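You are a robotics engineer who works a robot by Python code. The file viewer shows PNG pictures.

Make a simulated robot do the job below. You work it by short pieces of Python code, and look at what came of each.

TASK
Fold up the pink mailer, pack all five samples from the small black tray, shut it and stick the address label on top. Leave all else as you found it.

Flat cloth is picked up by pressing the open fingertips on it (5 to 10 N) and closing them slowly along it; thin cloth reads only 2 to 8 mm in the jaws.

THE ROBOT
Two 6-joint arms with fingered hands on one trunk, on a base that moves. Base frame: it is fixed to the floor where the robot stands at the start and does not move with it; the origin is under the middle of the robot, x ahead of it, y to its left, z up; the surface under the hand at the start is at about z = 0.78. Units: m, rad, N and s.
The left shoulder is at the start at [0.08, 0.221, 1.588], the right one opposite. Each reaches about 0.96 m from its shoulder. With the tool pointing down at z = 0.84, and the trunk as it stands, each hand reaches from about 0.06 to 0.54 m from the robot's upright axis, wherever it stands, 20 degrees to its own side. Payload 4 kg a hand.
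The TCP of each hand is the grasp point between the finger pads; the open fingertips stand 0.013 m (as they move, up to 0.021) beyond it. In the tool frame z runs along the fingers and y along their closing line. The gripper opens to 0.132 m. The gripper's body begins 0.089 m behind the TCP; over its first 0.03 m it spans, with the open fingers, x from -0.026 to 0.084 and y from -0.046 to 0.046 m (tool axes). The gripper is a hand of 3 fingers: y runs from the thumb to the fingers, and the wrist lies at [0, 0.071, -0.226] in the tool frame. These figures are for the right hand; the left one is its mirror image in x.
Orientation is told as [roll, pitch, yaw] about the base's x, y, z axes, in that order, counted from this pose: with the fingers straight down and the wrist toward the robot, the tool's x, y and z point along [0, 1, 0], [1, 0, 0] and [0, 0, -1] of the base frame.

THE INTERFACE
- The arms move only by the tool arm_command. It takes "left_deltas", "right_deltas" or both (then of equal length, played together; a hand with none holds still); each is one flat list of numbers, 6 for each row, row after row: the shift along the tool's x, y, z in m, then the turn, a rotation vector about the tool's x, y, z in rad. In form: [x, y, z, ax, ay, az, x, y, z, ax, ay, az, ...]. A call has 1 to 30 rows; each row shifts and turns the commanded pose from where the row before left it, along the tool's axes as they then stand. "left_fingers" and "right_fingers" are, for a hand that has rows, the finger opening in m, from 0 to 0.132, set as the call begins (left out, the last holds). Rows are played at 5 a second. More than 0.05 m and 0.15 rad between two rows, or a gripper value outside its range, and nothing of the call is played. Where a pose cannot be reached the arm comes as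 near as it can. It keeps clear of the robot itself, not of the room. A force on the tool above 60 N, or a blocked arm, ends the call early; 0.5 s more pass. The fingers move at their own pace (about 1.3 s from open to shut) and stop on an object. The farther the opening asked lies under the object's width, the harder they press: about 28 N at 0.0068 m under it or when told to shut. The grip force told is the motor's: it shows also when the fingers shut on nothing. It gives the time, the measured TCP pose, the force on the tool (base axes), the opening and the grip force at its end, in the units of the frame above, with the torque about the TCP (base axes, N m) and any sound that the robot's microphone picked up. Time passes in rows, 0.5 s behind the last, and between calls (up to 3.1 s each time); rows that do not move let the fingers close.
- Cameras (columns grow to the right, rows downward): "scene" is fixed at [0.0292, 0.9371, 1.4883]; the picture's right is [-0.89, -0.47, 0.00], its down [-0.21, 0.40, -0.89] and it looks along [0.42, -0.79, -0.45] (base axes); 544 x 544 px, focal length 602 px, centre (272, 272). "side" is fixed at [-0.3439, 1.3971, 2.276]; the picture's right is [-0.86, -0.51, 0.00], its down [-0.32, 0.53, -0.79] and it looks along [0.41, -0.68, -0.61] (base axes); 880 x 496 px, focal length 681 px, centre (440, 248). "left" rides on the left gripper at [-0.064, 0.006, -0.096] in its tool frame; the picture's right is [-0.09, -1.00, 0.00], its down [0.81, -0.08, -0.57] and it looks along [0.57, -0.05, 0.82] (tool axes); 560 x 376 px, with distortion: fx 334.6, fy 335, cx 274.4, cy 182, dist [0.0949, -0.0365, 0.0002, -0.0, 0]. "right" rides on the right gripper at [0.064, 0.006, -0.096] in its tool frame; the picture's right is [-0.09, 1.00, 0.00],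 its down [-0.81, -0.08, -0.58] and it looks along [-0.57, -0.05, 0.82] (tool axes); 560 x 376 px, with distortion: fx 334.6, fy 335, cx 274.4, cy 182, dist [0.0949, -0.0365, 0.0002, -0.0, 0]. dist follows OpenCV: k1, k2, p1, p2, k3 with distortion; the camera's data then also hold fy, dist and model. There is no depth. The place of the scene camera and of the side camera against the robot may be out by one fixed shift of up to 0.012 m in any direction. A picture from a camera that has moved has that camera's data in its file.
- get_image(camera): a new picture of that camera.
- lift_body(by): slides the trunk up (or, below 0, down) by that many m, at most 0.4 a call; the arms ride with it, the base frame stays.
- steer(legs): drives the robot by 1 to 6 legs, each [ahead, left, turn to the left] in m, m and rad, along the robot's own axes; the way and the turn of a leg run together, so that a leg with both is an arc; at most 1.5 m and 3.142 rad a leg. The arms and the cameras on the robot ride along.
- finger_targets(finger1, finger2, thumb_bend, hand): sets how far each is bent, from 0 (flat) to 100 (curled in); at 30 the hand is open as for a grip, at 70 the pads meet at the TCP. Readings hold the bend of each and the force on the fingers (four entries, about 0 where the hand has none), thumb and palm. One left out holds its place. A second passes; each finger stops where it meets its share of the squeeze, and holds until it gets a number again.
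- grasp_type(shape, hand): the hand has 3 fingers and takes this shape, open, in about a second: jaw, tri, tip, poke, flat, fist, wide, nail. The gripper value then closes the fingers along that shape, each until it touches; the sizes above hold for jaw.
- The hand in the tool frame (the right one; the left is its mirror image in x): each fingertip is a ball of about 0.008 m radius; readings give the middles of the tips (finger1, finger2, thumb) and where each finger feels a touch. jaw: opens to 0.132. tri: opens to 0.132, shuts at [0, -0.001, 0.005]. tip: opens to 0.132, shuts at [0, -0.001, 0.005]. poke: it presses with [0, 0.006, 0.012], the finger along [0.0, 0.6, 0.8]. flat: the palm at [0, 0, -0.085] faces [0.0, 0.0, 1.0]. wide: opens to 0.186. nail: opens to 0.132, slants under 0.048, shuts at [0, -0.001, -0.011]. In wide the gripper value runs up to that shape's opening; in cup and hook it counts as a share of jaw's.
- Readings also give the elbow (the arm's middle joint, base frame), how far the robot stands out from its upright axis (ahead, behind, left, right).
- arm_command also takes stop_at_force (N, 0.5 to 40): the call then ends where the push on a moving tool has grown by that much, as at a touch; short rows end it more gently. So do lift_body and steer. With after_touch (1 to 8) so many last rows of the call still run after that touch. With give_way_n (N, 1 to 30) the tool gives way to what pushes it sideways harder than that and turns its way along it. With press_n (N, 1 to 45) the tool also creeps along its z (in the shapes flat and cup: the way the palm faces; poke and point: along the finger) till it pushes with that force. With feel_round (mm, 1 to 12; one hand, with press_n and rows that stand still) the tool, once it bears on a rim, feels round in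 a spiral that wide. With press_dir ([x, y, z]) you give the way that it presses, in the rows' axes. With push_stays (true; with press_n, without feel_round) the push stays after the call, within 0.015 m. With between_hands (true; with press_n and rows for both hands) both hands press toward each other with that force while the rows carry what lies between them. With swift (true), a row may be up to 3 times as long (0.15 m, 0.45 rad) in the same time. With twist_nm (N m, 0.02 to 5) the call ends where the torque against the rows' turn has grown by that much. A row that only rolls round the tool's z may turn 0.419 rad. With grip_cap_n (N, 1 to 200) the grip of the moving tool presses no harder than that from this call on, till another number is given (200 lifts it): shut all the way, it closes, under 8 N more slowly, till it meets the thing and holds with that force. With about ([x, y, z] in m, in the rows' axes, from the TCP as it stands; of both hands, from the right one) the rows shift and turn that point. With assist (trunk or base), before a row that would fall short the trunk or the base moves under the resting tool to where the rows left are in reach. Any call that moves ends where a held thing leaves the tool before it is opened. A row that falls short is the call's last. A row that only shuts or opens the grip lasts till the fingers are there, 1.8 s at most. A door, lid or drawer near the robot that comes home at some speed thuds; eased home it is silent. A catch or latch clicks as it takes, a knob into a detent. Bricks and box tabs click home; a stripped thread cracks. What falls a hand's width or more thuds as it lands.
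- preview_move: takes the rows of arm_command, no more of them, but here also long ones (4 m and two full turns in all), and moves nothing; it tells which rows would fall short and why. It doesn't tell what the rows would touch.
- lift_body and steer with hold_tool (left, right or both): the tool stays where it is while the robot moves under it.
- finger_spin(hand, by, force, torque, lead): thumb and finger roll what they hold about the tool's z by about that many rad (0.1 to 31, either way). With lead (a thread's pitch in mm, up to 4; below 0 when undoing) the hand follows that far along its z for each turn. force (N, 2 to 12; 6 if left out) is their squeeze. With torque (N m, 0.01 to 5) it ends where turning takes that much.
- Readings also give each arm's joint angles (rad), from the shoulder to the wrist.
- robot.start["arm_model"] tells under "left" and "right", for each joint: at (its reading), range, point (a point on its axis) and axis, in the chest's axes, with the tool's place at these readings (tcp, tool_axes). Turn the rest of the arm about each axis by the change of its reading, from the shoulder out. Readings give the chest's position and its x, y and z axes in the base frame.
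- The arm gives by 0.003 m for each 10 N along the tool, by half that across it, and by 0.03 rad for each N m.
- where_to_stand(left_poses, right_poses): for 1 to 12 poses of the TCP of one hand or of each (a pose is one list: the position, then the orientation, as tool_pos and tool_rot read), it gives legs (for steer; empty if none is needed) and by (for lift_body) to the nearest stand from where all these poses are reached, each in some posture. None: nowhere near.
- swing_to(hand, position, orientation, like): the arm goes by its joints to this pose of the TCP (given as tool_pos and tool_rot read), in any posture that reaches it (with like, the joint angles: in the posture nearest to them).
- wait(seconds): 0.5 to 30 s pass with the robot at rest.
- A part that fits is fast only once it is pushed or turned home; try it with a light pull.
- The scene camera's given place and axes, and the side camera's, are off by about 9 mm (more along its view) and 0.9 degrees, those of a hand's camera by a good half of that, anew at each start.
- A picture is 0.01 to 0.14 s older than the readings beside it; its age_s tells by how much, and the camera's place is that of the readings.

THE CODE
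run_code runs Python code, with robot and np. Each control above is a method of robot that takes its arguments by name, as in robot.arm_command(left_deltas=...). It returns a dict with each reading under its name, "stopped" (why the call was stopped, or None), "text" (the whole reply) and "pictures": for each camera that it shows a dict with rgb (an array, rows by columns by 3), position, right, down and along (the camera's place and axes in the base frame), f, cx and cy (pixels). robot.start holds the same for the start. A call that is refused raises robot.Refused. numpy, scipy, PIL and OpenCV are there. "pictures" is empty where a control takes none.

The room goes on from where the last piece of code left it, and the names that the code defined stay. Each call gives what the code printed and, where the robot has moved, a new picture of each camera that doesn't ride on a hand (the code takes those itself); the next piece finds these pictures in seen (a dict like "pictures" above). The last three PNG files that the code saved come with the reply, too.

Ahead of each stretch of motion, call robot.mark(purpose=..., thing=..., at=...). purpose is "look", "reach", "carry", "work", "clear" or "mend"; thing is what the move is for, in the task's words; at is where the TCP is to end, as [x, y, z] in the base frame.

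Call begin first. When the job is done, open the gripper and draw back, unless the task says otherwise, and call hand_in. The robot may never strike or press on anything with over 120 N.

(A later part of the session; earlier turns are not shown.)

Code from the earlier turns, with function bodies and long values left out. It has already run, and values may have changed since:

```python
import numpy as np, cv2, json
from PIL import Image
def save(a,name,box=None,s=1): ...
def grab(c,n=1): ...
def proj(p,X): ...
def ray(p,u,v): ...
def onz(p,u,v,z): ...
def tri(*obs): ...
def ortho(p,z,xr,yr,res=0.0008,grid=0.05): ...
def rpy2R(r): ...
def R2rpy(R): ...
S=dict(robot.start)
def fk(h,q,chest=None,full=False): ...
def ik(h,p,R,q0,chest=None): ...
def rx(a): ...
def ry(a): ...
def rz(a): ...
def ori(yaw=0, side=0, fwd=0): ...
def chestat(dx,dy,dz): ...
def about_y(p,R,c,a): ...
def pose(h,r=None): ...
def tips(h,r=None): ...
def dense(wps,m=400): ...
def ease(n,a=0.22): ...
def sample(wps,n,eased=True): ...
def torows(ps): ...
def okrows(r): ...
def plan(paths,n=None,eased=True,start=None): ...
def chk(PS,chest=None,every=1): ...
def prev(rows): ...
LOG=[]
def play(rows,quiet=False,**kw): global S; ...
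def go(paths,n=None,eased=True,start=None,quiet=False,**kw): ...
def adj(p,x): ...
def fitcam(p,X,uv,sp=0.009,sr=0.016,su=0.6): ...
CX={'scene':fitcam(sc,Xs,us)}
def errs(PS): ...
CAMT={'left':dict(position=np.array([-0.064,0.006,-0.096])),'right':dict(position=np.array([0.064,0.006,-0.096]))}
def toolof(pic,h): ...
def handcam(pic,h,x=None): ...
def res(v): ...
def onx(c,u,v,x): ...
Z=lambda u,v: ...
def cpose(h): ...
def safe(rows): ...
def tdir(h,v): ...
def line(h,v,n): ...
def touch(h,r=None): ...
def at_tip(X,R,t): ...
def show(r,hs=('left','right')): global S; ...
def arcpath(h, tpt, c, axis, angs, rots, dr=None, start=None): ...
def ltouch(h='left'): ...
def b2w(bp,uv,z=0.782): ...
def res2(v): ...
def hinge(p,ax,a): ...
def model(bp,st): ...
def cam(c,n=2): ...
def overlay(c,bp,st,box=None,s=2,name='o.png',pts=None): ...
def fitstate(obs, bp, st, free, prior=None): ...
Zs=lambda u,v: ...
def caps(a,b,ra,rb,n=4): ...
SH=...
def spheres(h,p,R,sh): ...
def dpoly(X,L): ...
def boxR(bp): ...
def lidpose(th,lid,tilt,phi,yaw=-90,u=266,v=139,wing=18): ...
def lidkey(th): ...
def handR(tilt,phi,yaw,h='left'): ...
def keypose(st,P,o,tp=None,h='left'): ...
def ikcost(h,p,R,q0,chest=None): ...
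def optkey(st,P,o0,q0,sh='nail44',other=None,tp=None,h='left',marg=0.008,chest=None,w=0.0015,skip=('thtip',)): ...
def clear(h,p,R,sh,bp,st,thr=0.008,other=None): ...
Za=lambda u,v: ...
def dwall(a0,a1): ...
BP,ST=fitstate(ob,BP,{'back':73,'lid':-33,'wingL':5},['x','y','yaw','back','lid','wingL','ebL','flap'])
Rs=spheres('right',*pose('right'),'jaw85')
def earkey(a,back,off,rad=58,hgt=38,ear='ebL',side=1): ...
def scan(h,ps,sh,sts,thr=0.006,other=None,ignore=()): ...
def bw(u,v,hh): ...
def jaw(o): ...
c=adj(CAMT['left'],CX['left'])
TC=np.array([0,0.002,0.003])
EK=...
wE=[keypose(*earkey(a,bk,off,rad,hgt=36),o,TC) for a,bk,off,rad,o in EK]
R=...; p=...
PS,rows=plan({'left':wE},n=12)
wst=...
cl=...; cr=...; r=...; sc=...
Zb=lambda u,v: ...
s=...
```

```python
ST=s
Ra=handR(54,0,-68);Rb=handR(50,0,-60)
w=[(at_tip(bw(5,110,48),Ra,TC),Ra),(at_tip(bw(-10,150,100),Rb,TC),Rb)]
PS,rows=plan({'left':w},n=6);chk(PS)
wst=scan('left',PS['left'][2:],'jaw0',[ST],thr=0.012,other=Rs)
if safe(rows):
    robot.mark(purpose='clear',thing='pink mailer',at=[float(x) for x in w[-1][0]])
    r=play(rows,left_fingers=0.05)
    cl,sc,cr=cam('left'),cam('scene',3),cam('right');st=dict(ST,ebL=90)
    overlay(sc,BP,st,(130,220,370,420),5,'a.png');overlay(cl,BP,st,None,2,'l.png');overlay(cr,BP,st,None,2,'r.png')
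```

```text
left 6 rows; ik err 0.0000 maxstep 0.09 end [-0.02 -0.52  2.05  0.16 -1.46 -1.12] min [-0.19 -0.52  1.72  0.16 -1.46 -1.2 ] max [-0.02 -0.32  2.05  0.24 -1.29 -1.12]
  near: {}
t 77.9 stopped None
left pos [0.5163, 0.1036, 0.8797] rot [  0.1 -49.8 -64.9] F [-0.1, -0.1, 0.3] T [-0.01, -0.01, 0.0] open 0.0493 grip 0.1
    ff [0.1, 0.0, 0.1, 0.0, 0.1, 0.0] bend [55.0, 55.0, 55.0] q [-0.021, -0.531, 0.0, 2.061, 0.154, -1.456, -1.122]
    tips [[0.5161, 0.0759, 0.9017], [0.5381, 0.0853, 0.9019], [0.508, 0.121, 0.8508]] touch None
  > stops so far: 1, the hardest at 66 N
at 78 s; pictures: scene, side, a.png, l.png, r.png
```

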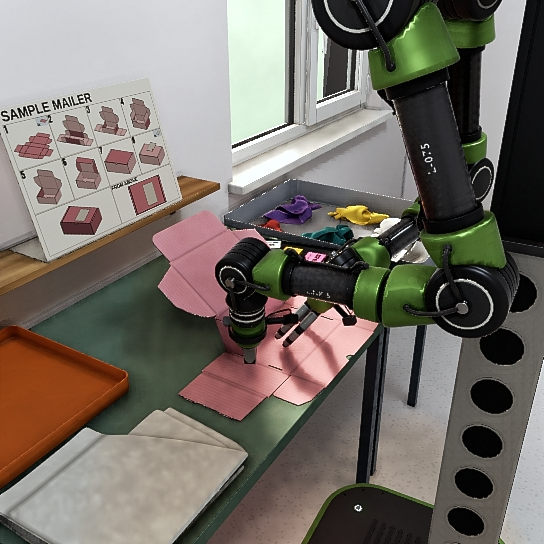

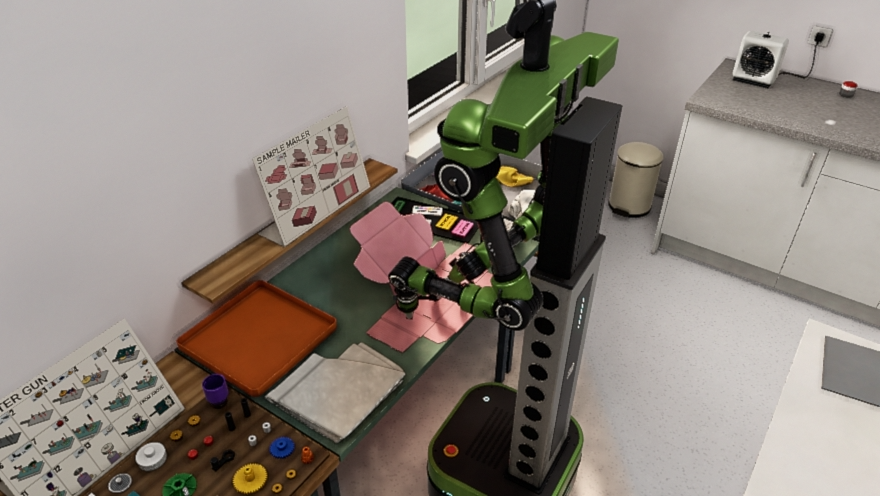

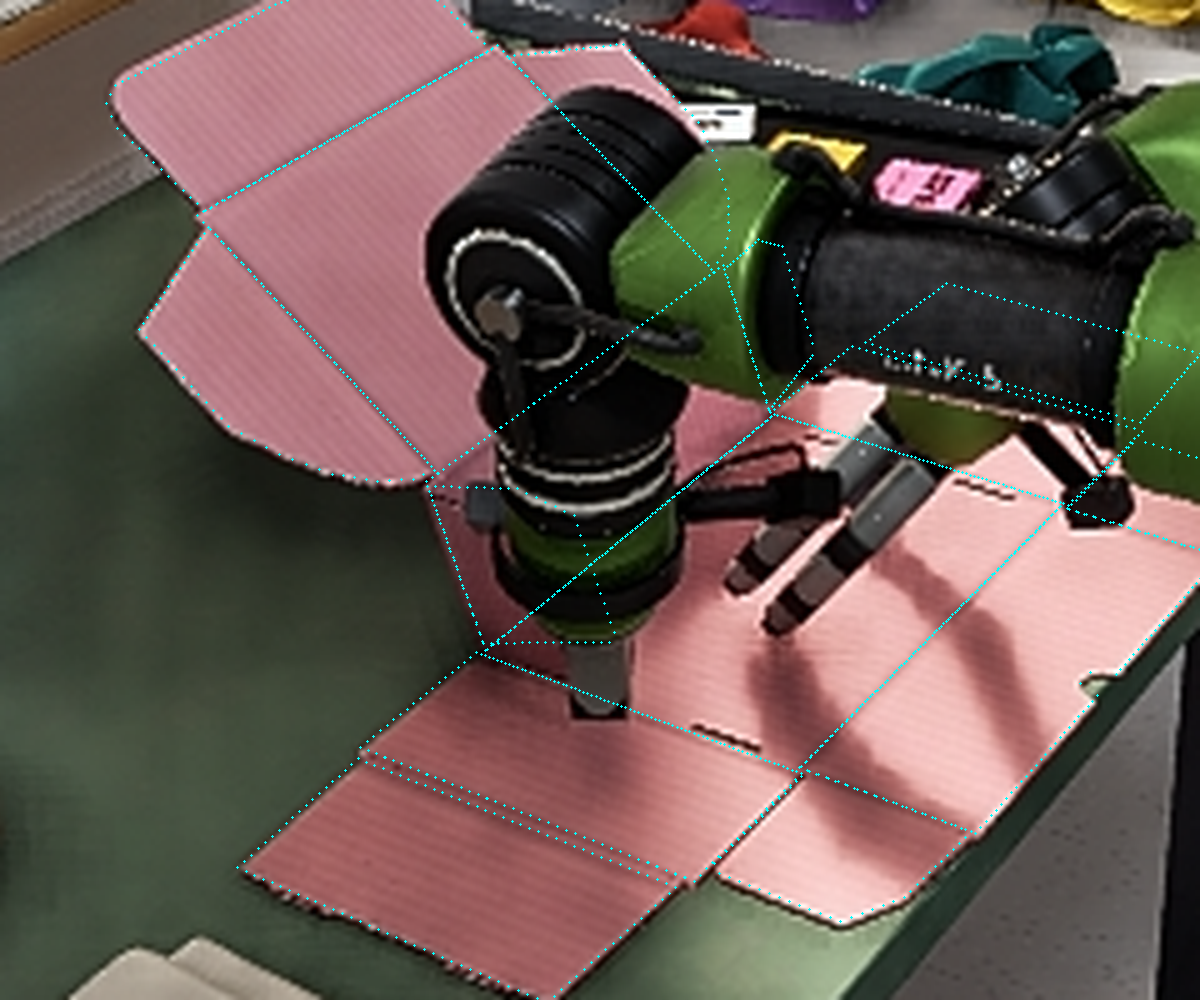

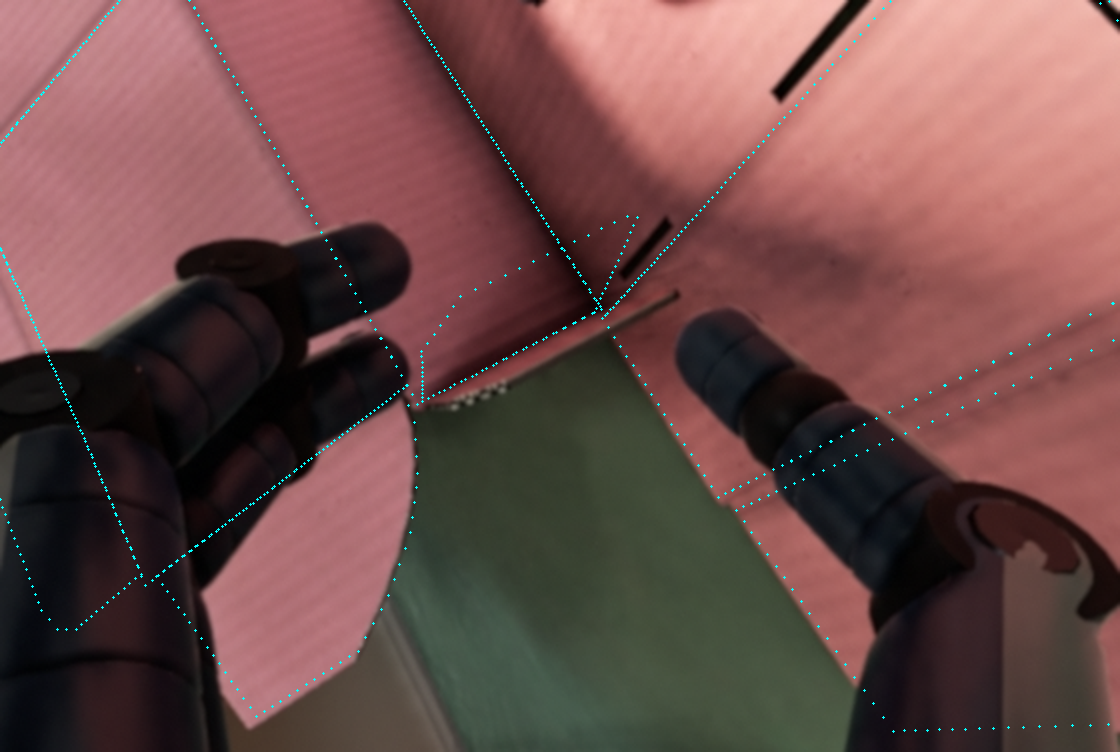

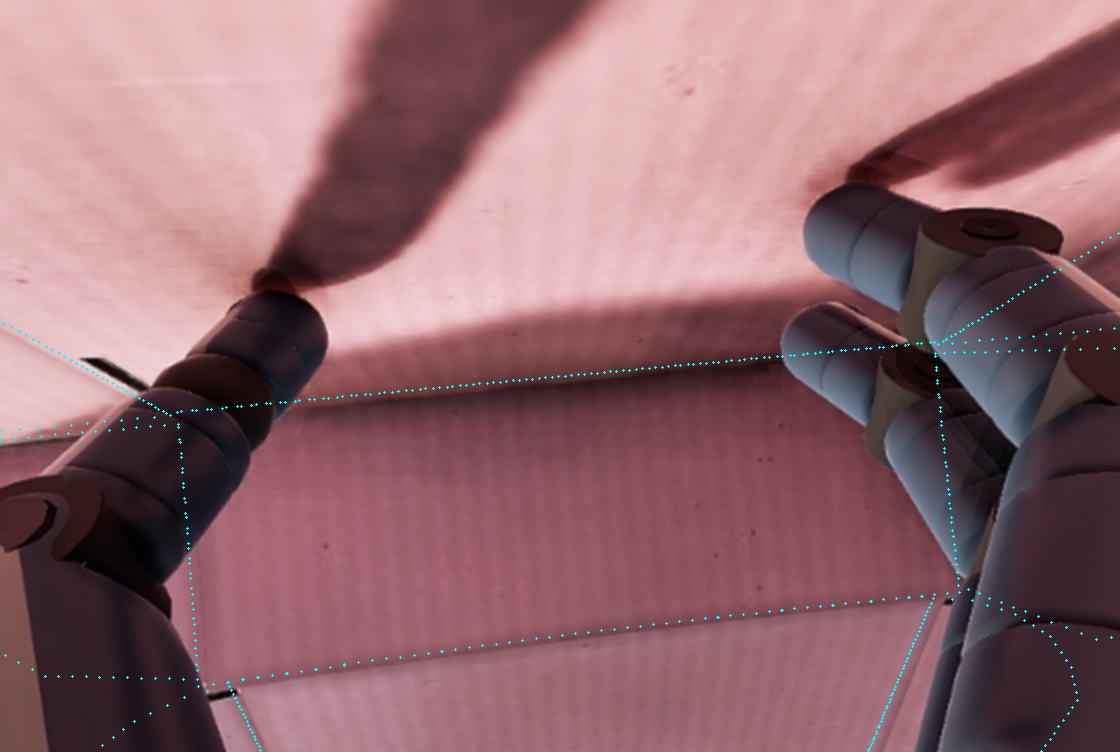

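```python
b,s=fitstate([(cl,('ebL',85,189),(676/2,296/2)),(cl,('ebL',138,189),(508/2,387/2)),(cl,('ebL',151,164),(448/2,408/2))],BP,dict(ST,ebL=70),['ebL'])
print(S['right_contact_force'],S['right_finger forces'])
print([ (l['t'],l['left_finger forces']) for l in LOG[-3:]])
```

```text
bp [ 0.5174 -0.0491] -4.68 {'back': np.float64(69.8), 'lid': np.float64(-33.9), 'wingL': np.float64(3.2), 'ebL': np.float64(68.9), 'flap': np.float64(-5.2), 'ebR': np.float64(-13.6)} res [-1.1, 1.4, 0.8, -0.6, 1.2, -1.8]
[0.1, 0.6, 22.0] [12.2, 0.0, 0.0, 0.1, 9.6, 0.1]
[(72.1, [0.1, 0.0, 0.0, 0.1, 0.0, 0.0]), (76.0, [0.0, 0.0, 0.1, 0.1, 0.0, 0.0]), (77.9, [0.1, 0.0, 0.1, 0.0, 0.1, 0.0])]
at 78 s; pictures: none, as the robot has not moved
```

```python
ST=s
p,R=pose('left')
Rs=spheres('right',*pose('right'),'jaw85')
wst=scan('left',[(p+[-d,0,0],R) for d in np.arange(0,0.28,0.02)],jaw(0.05),[ST],thr=0.02,other=Rs)
print(ik('right',*pose('right'),S['right_joint angles'],chestat(-0.07,0,-0.115)))
if min([v[0] for v in wst.values()]+[99])>8:
    robot.mark(purpose='reach',thing='pink mailer',at=[float(p[0]-0.27),float(p[1]),float(p[2])])
    r=robot.steer(legs=[[-0.27,0,0]],hold_tool='right');show(r);print(r['robot x, y, heading'],r['chest position'])
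    cl,sc=cam('left'),cam('scene',3)
    overlay(sc,BP,ST,(130,200,430,440),4,'a.png');overlay(cl,BP,ST,None,2,'l.png')
```

```text
near: {}
(array([-0.5367565 ,  0.17136241,  0.        ,  1.14264494, -0.87693367,
       -1.29796319, -0.58050551]), np.float64(1.2906065707020657e-10))
t 84.9 stopped None
left pos [0.2468, 0.1038, 0.8797] rot [  0.3 -49.8 -64.8] F [-0.1, 0.1, 0.2] T [0.02, 0.01, -0.02] open 0.0493 grip 0.0
    ff [0.0, 0.0, 0.1, 0.0, 0.0, 0.0] bend [55.0, 55.0, 55.0] q [-0.019, -0.529, 0.0, 2.059, 0.154, -1.456, -1.126]
    tips [[0.2467, 0.0761, 0.9017], [0.2686, 0.0856, 0.9019], [0.2385, 0.1212, 0.8508]] touch None
right pos [0.507, -0.0615, 0.8004] rot [-35.4  -3.5  92.2] F [-6.8, -1.3, 20.3] T [0.04, 0.16, -0.05] open 0.0871 grip 0.1
    ff [10.8, 0.0, 0.0, 0.1, 9.2, 0.1] bend [42.0, 45.0, 44.0] q [-0.527, 0.171, 0.0, 1.143, -0.878, -1.3, -0.588]
    tips [[0.4984, -0.0074, 0.7928], [0.5185, -0.0114, 0.8056], [0.5114, -0.1141, 0.7941]] touch [array([ 0.4996, -0.0035,  0.7832]), None, array([ 0.5129, -0.119 ,  0.7833])]
  > stops so far: 1, the hardest at 66 N
[-0.0718, -0.0023, 0.005] [-0.071, -0.0005, 1.4715]
at 85 s; pictures: scene, side, a.png, l.png
```

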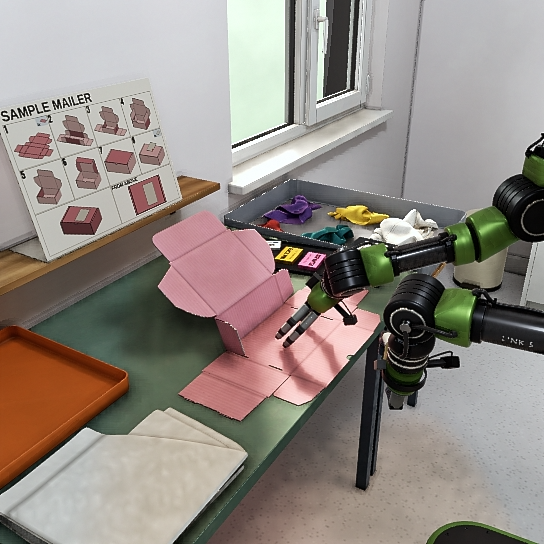

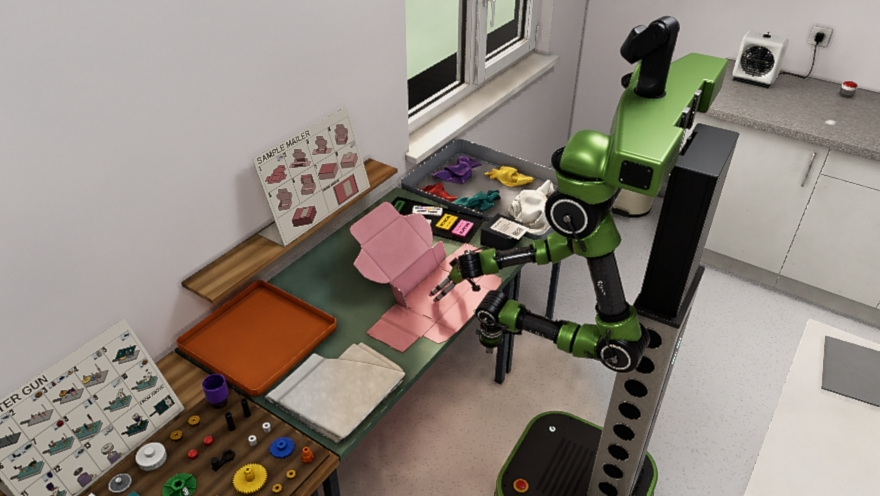

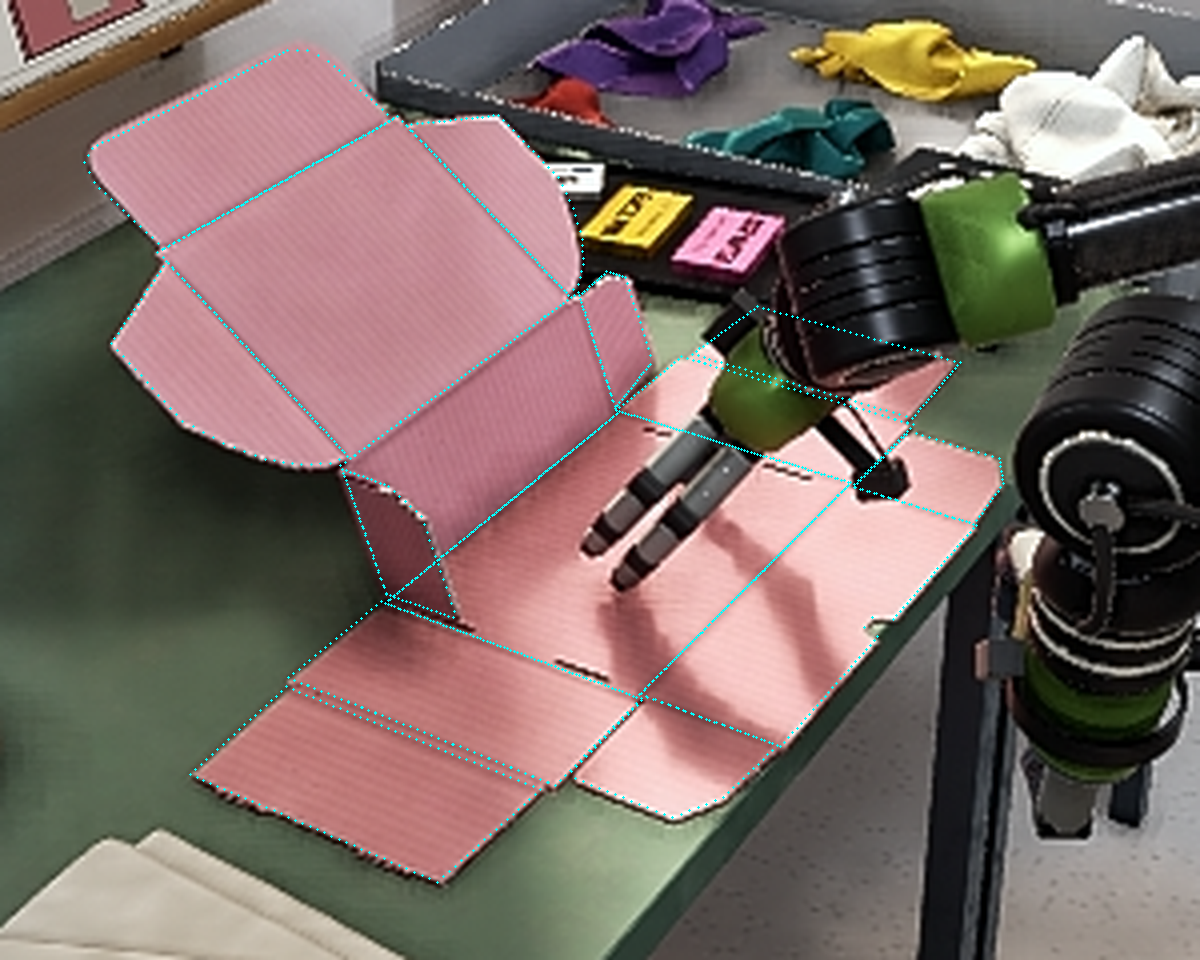

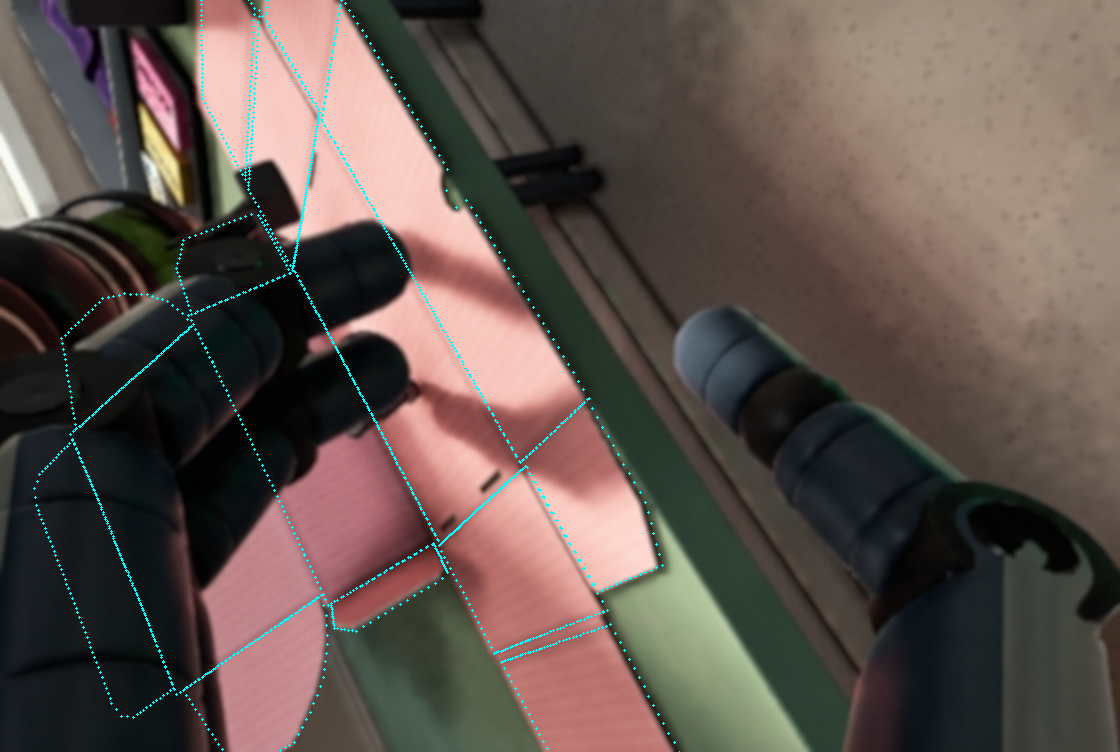

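```python
BPt=np.array([0.423,-0.030,np.radians(-3.6)])
SH['jaw50']=dict(th=[(-0.033,0.004),(-0.041,-0.015),(-0.054,-0.045),(-0.037,-0.092)],f=[(0.033,0.005),(0.042,-0.015),(0.050,-0.047),(0.030,-0.092)])
T50=np.array([0,-0.033,0.004])
Bm=boxR(BP);Rr=Bm@ori(90,0,0);Rr1=Bm@ori(90,2,20)
Rf=boxR(BPt)@ori(0,0,62)
Xf=np.r_[b2w(BPt,[-0.077-0.060,0.088])[:2],0.760]
pL,RL=pose('left');Rmid=boxR(BPt)@ori(-38,-22,45)
paths={'right':[(bw(-5,-45,48),Rr1),(bw(10,-95,46),Bm@ori(90,0,3)),(bw(12,-105,28),Rr)],'left':[(at_tip([0.245,0.09,0.795],Rmid,T50),Rmid),(at_tip(Xf,Rf,T50),Rf)]}
PS,rows=plan(paths,n=10);chk(PS)
wst=scan('right',PS['right'][2:],lambda i:jaw(min(0.132,0.1+0.012*i)),[ST],thr=0.008)
print('L max x',max(max(c[0]+r for L in spheres('left',p,R,'jaw50').values() for c,r in L) for p,R in PS['left']))
if safe(rows):
    robot.mark(purpose='reach',thing='pink mailer',at=[float(x) for x in bw(12,-105,14)])
    r=play(rows,right_fingers=0.132);errs(PS)
```

```text
right 11 rows; ik err 0.0000 maxstep 0.10 end [-0.25  0.52  0.75 -0.65 -1.56 -1.13] min [-0.52  0.17  0.75 -0.87 -1.61 -1.14] max [-0.25  0.52  1.2  -0.65 -1.3  -0.59]
left 11 rows; ik err 0.0000 maxstep 0.35 end [-0.84 -0.4   1.62 -0.32 -0.97  0.92] min [-0.84 -0.56  1.62 -0.32 -1.46 -1.12] max [-0.03 -0.4   2.06  0.15 -0.97  0.92]
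  near: {}
L max x 0.33235457653695527
t 88.5 stopped None
right pos [0.5239, -0.1543, 0.7981] rot [ 0.   0.3 85.4] F [0.6, -0.2, -0.1] T [0.01, 0.0, -0.01] open 0.1318 grip 0.0
    ff [0.0, 0.1, 0.1, 0.0, 0.1, 0.0] bend [30.0, 30.0, 29.0] q [-0.258, 0.531, 0.0, 0.717, -0.654, -1.532, -1.107]
    tips [[0.5184, -0.0793, 0.7924], [0.5421, -0.0818, 0.7933], [0.5171, -0.2296, 0.7946]] touch None
left pos [0.3022, 0.0645, 0.7911] rot [ -0.2 -61.7  -3.7] F [0.5, 0.8, 0.1] T [-0.02, 0.0, 0.02] open 0.0493 grip 0.1
    ff [0.0, 0.0, 0.0, 0.1, 0.0, 0.1] bend [55.0, 55.0, 55.0] q [-0.852, -0.41, 0.0, 1.628, -0.323, -0.965, 0.934]
    tips [[0.3213, 0.0513, 0.8178], [0.3237, 0.0751, 0.8181], [0.2893, 0.0652, 0.7589]] touch None
  > stops so far: 1, the hardest at 66 N
  err right [ 3.1  0.4 -9.9] [-0.3  0.   0.1]
  err left [-1.5 -1.2  0.1] [-0.1  0.4 -0.2]
at 89 s; pictures: scene, side
```

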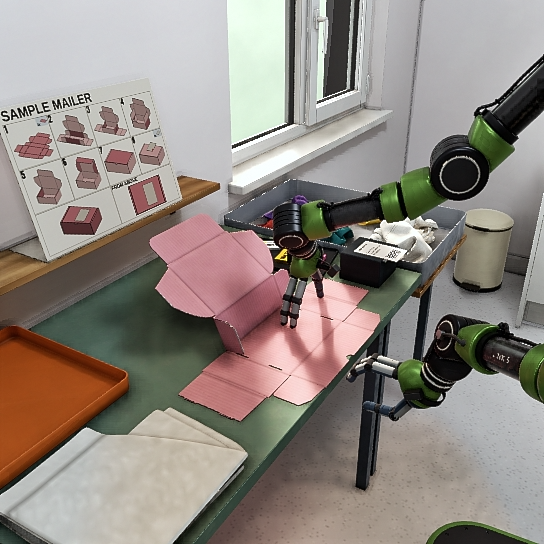

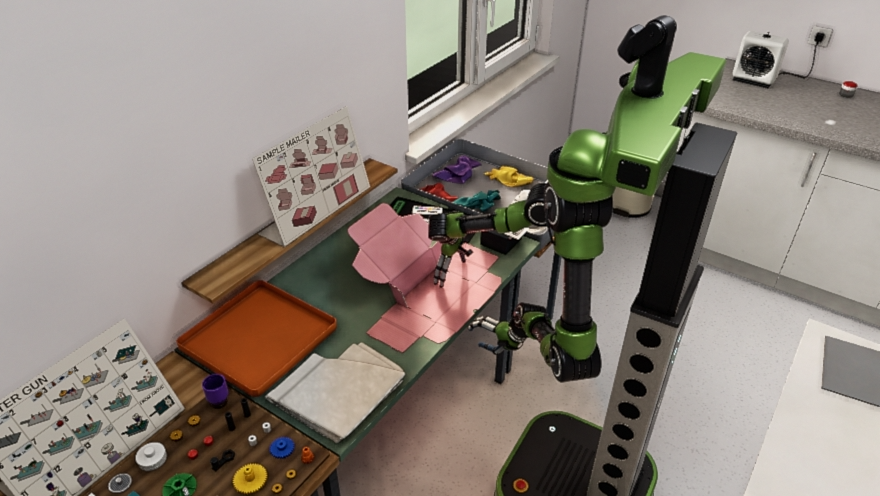

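```python
robot.mark(purpose='carry',thing='pink mailer',at=[0.431,-0.136,0.795])
r=play({'right':np.zeros((4,6))},press_n=6,press_dir=tdir('right',[0,0,-1]));ltouch('right')
p,R=pose('right');M=rz(np.degrees(BPt[2]-BP[2]));tgt=np.r_[BPt[:2],0]+M@(p-np.r_[BP[:2],0])
PS,rows=plan({'right':[(tgt,M@R)]},n=10)
r=play(rows,press_n=6,press_dir=tdir('right',[0,0,-1]));errs(PS)
cl,sc=cam('left'),cam('scene',3)
overlay(sc,BPt,ST,(150,200,450,460),4,'a.png');overlay(cl,BPt,ST,None,2,'l.png')
```

```text
t 89.5 stopped None
right pos [0.5252, -0.1549, 0.795] rot [ 0.   0.1 85.4] F [-0.1, -0.3, 6.0] T [0.12, 0.0, 0.01] open 0.1318 grip 0.0
    ff [1.8, 2.1, 0.0, 0.0, 2.2, 0.0] bend [29.0, 30.0, 29.0] q [-0.255, 0.545, 0.0, 0.681, -0.653, -1.511, -1.093]
    tips [[0.5194, -0.0788, 0.7906], [0.5434, -0.0823, 0.7905], [0.5196, -0.2308, 0.7921]] touch [array([ 0.5195, -0.0791,  0.7844]), array([ 0.5429, -0.0822,  0.7835]), array([ 0.5196, -0.2312,  0.7834])]
  > stops so far: 1, the hardest at 66 N
['right_touch: [[0.0118, 0.0751, 0.0105], [-0.0118, 0.0739, 0.0114], [-0.0006, -0.0765, 0.0117]]'] [[0.0119, 0.0754, 0.0043], [-0.0123, 0.0738, 0.0044], [-0.0005, -0.0761, 0.003]] other [-0.4, -0.3, 0.5] [0.0, 0.01, 0.01]
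t 92.1 stopped None
right pos [0.4336, -0.1339, 0.7948] rot [-0.1  0.  86.4] F [3.0, -1.5, 6.6] T [0.19, -0.06, -0.1] open 0.1318 grip 0.1
    ff [1.3, 3.0, 0.1, 0.0, 1.7, 0.0] bend [30.0, 30.0, 30.0] q [-0.347, 0.227, 0.0, 1.171, -0.634, -1.693, -1.138]
    tips [[0.4257, -0.0589, 0.7893], [0.45, -0.0622, 0.7887], [0.4284, -0.2089, 0.7909]] touch [array([ 0.4262, -0.0587,  0.7825]), array([ 0.4498, -0.062 ,  0.7829]), array([ 0.4285, -0.2093,  0.7832])]
  > stops so far: 1, the hardest at 66 N
  err right [ 0.8  1.8 -0.2] [ 0.1 -0.1 -0. ]
at 92 s; pictures: scene, side, a.png, l.png
```

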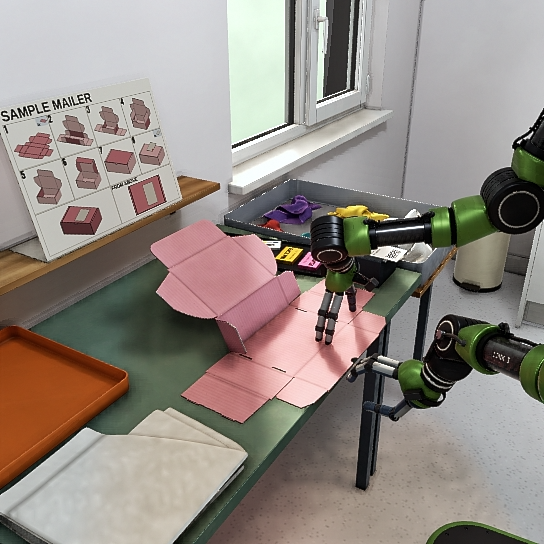

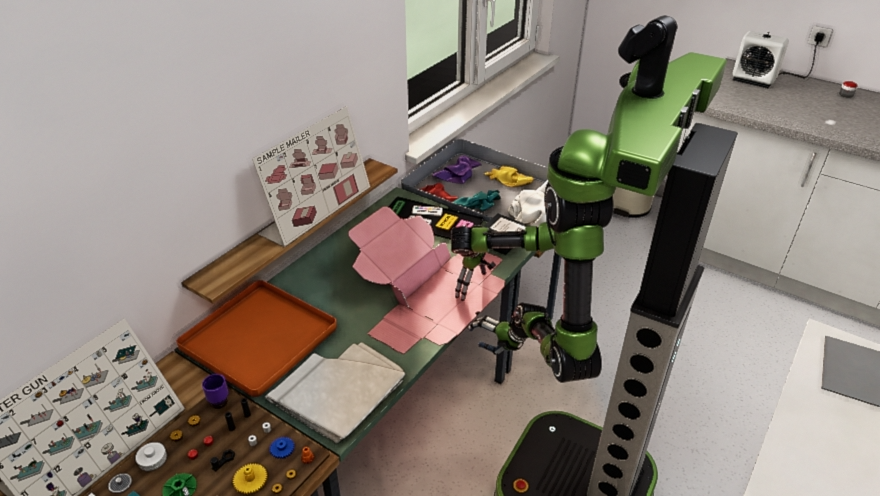

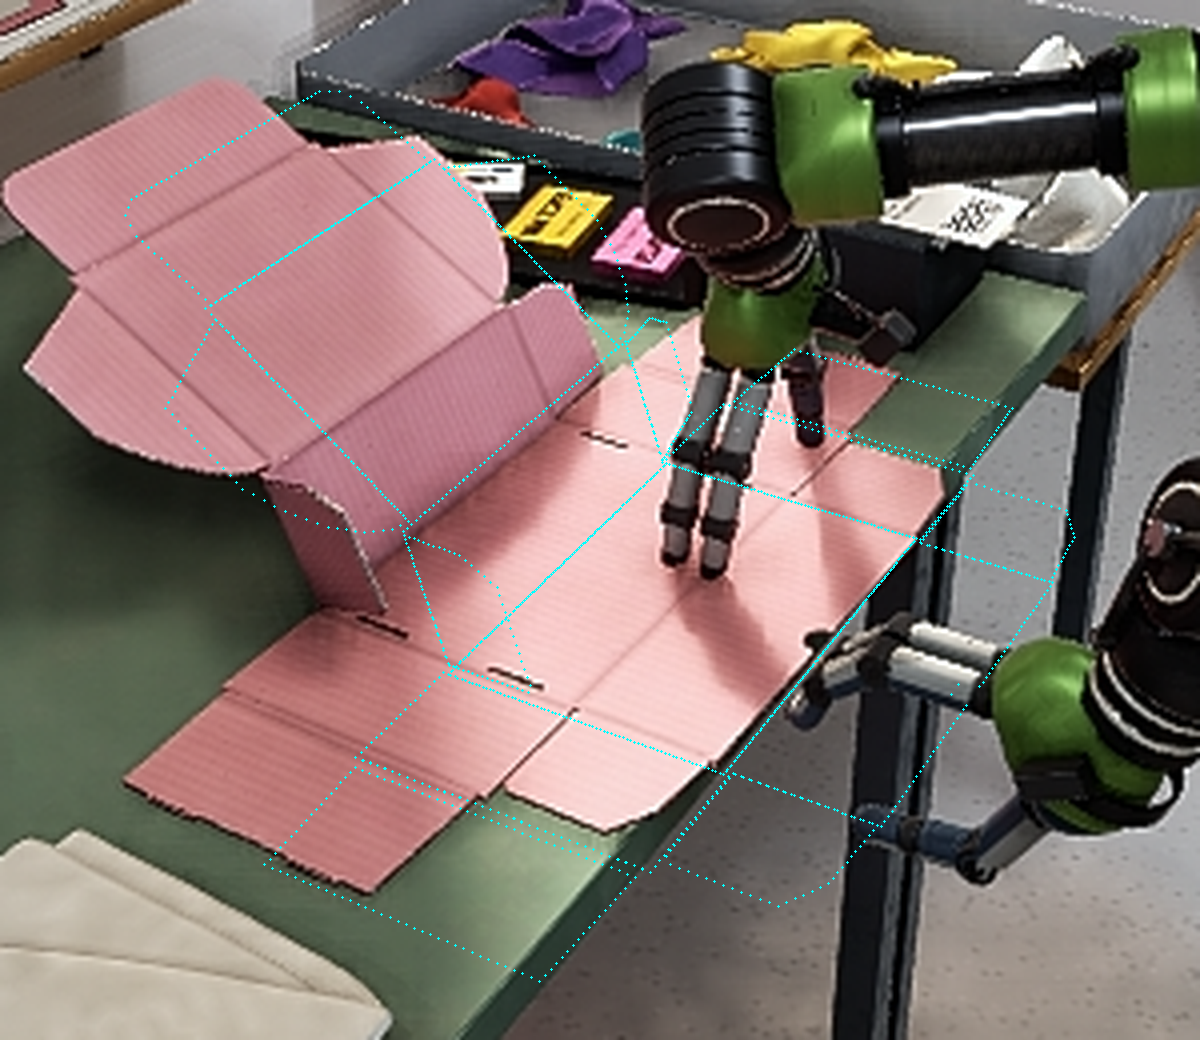

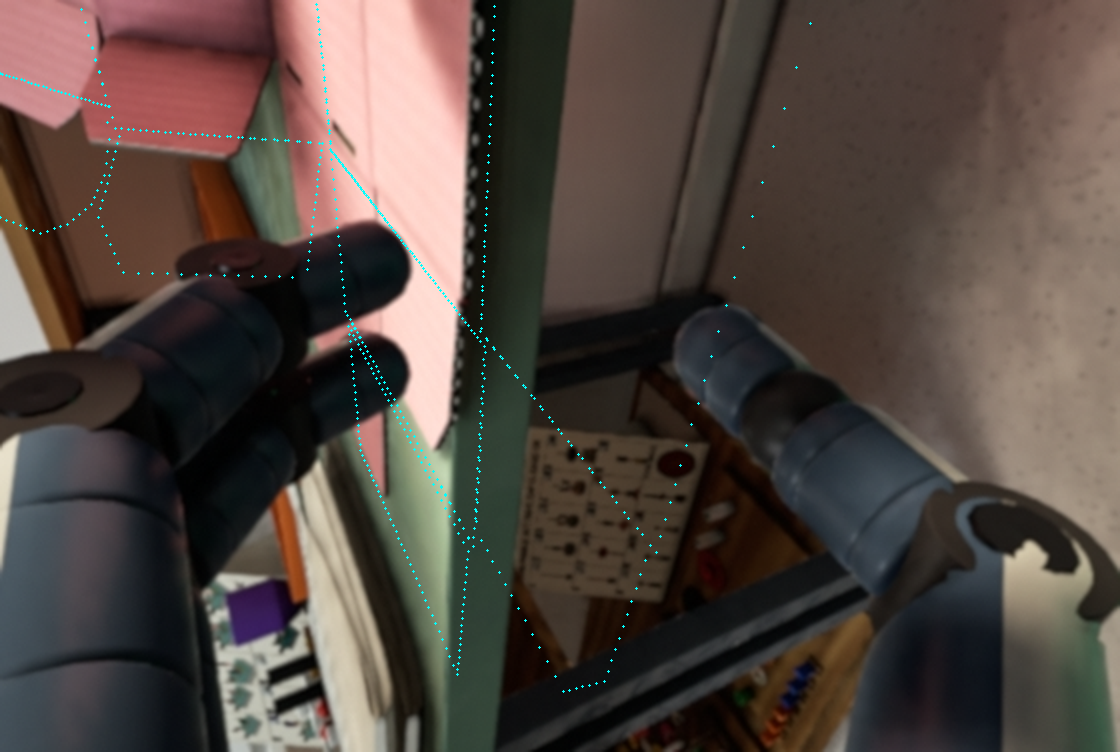

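```python
import inspect
cs=cam('scene',4);cd=cam('side',4);cl=cam('left',3);cr=cam('right',3)
overlay(cs,BP,ST,(100,140,400,450),3,'a.png');overlay(cd,BP,ST,(280,130,620,400),3,'b.png')
Image.fromarray(np.vstack([overlay(cl,BP,ST,None,1.6,None),overlay(cr,BP,ST,None,1.6,None)])).save('c.png')
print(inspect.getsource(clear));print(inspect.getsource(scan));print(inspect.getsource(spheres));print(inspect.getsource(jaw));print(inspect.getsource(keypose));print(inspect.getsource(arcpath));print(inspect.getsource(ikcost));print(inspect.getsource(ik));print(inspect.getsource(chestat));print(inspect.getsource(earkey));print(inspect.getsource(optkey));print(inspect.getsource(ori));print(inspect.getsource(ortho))
print(SH)
print(S['text'])
```

```text
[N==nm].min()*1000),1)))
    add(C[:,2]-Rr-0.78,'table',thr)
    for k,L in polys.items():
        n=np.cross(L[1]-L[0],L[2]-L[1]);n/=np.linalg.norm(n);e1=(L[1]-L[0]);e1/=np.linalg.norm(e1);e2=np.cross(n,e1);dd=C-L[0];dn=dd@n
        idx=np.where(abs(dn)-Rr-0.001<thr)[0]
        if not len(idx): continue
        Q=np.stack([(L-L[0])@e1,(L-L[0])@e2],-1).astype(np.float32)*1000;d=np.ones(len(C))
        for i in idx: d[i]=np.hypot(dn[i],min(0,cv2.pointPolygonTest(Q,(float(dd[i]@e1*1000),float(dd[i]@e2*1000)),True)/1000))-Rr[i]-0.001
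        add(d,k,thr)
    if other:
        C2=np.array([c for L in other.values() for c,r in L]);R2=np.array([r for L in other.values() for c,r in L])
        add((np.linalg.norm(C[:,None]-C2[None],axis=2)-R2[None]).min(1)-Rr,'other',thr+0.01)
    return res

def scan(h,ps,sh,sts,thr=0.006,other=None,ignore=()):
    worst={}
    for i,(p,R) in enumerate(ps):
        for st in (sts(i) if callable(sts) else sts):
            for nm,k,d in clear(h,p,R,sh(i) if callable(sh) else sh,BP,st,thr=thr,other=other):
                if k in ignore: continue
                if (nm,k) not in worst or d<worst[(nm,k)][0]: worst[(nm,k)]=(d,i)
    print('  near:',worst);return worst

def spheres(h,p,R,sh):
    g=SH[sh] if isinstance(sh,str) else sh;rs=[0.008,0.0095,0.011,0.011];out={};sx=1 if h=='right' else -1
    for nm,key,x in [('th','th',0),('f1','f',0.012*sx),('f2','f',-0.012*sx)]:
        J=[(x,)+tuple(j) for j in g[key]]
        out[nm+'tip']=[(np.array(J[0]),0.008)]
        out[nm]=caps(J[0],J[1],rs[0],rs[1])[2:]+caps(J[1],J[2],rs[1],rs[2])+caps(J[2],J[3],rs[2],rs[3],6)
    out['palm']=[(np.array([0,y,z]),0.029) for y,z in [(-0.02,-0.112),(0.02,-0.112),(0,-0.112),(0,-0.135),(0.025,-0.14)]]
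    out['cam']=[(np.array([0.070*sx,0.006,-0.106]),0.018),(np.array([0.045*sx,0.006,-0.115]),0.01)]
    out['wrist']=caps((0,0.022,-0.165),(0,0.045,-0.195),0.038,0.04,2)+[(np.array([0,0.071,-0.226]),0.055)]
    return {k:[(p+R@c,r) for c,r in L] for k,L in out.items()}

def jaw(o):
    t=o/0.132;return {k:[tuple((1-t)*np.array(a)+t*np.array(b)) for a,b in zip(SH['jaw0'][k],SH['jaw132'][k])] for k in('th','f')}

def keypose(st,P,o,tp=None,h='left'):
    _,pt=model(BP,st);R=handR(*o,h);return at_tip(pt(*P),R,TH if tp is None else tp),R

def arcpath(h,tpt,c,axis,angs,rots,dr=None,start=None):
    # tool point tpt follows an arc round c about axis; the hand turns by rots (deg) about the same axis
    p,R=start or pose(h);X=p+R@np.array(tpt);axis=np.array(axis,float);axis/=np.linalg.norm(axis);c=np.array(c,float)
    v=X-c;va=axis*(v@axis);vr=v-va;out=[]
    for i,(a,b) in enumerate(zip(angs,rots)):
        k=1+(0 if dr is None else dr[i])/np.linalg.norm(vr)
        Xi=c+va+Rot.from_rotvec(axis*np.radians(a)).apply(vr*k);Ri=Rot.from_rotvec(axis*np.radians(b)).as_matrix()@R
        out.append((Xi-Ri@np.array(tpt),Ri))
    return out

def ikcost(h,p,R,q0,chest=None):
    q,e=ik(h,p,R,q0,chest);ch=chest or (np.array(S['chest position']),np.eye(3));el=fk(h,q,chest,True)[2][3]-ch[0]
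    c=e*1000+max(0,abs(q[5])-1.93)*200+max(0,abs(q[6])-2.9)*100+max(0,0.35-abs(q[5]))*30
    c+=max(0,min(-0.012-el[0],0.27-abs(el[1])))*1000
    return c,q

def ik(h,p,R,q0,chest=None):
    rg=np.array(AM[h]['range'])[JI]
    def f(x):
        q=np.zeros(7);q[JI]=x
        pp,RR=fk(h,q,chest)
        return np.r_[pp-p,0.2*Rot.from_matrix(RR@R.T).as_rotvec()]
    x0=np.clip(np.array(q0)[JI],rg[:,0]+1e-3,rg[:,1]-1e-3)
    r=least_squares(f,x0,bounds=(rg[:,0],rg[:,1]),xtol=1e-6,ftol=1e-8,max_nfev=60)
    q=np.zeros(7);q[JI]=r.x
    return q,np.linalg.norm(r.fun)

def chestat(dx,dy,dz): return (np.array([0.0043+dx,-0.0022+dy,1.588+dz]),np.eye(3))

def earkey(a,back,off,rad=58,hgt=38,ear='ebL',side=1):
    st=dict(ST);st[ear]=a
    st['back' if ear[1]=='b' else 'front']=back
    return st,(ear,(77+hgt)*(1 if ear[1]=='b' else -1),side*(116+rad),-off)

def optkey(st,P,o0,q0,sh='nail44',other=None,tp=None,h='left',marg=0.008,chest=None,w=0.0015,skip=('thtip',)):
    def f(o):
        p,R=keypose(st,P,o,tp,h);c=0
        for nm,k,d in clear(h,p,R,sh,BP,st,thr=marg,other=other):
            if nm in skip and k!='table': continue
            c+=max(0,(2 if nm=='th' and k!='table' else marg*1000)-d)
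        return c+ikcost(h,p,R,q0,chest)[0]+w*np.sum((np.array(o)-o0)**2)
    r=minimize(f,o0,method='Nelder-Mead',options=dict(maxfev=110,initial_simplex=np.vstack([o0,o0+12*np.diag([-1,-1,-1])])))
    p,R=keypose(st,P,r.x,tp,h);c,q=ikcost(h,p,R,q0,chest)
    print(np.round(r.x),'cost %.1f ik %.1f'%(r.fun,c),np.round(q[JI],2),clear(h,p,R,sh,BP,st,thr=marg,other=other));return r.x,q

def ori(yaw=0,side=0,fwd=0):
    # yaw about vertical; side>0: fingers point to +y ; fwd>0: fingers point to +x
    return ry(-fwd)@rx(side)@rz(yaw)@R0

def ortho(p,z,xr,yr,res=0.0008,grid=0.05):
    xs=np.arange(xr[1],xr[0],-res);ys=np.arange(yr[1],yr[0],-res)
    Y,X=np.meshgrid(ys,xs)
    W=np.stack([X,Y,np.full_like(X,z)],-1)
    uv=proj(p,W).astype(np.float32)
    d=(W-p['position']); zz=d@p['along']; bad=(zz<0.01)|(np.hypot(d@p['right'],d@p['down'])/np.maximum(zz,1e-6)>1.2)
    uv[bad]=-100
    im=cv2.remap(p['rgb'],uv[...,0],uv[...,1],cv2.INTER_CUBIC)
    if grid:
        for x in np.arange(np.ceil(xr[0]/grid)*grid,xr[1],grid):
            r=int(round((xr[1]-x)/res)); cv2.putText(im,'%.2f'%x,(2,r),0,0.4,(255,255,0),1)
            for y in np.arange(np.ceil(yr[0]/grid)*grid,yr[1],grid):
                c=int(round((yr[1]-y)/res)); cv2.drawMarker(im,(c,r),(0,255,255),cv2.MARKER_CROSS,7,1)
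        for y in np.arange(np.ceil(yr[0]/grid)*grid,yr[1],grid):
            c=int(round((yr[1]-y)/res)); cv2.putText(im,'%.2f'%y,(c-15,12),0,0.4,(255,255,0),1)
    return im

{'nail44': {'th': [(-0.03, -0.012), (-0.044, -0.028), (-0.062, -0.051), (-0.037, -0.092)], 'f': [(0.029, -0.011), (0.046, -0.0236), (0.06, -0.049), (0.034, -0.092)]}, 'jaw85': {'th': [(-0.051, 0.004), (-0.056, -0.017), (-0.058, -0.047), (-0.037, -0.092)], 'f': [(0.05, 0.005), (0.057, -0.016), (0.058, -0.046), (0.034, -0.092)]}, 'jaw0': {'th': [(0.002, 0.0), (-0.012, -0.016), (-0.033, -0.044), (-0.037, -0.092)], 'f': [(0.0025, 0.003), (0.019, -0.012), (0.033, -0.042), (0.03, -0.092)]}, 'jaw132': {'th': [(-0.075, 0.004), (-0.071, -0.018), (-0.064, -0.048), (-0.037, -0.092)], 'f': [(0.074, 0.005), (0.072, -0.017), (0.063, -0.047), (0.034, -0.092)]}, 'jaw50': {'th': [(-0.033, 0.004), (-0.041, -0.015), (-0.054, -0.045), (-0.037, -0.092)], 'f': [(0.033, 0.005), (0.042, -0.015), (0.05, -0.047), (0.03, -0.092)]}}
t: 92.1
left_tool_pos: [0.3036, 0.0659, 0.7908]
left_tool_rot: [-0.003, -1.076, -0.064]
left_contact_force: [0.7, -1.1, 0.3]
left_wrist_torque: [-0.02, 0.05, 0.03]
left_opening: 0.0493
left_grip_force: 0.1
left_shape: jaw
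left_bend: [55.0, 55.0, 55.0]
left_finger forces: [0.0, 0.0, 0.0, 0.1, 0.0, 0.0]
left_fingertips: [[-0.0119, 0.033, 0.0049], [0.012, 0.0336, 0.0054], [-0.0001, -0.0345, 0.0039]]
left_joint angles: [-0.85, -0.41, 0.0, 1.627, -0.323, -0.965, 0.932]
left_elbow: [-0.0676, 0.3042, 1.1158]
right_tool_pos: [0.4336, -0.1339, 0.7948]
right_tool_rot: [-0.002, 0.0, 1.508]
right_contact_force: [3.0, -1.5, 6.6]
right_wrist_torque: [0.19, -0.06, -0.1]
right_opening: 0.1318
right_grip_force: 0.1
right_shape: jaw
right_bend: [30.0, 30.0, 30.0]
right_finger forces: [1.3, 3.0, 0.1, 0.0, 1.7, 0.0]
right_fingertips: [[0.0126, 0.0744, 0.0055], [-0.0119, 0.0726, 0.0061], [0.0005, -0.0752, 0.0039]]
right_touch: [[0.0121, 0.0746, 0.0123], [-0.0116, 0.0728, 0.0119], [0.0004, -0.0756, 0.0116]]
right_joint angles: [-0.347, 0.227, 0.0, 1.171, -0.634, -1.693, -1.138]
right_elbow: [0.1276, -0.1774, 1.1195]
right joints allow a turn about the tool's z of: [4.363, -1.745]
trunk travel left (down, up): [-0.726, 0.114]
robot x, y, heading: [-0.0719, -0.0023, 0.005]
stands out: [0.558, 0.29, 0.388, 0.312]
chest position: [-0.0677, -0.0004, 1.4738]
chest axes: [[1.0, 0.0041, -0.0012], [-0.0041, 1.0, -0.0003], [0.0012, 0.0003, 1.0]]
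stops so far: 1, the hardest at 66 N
at 92 s; pictures: a.png, b.png, c.png
```

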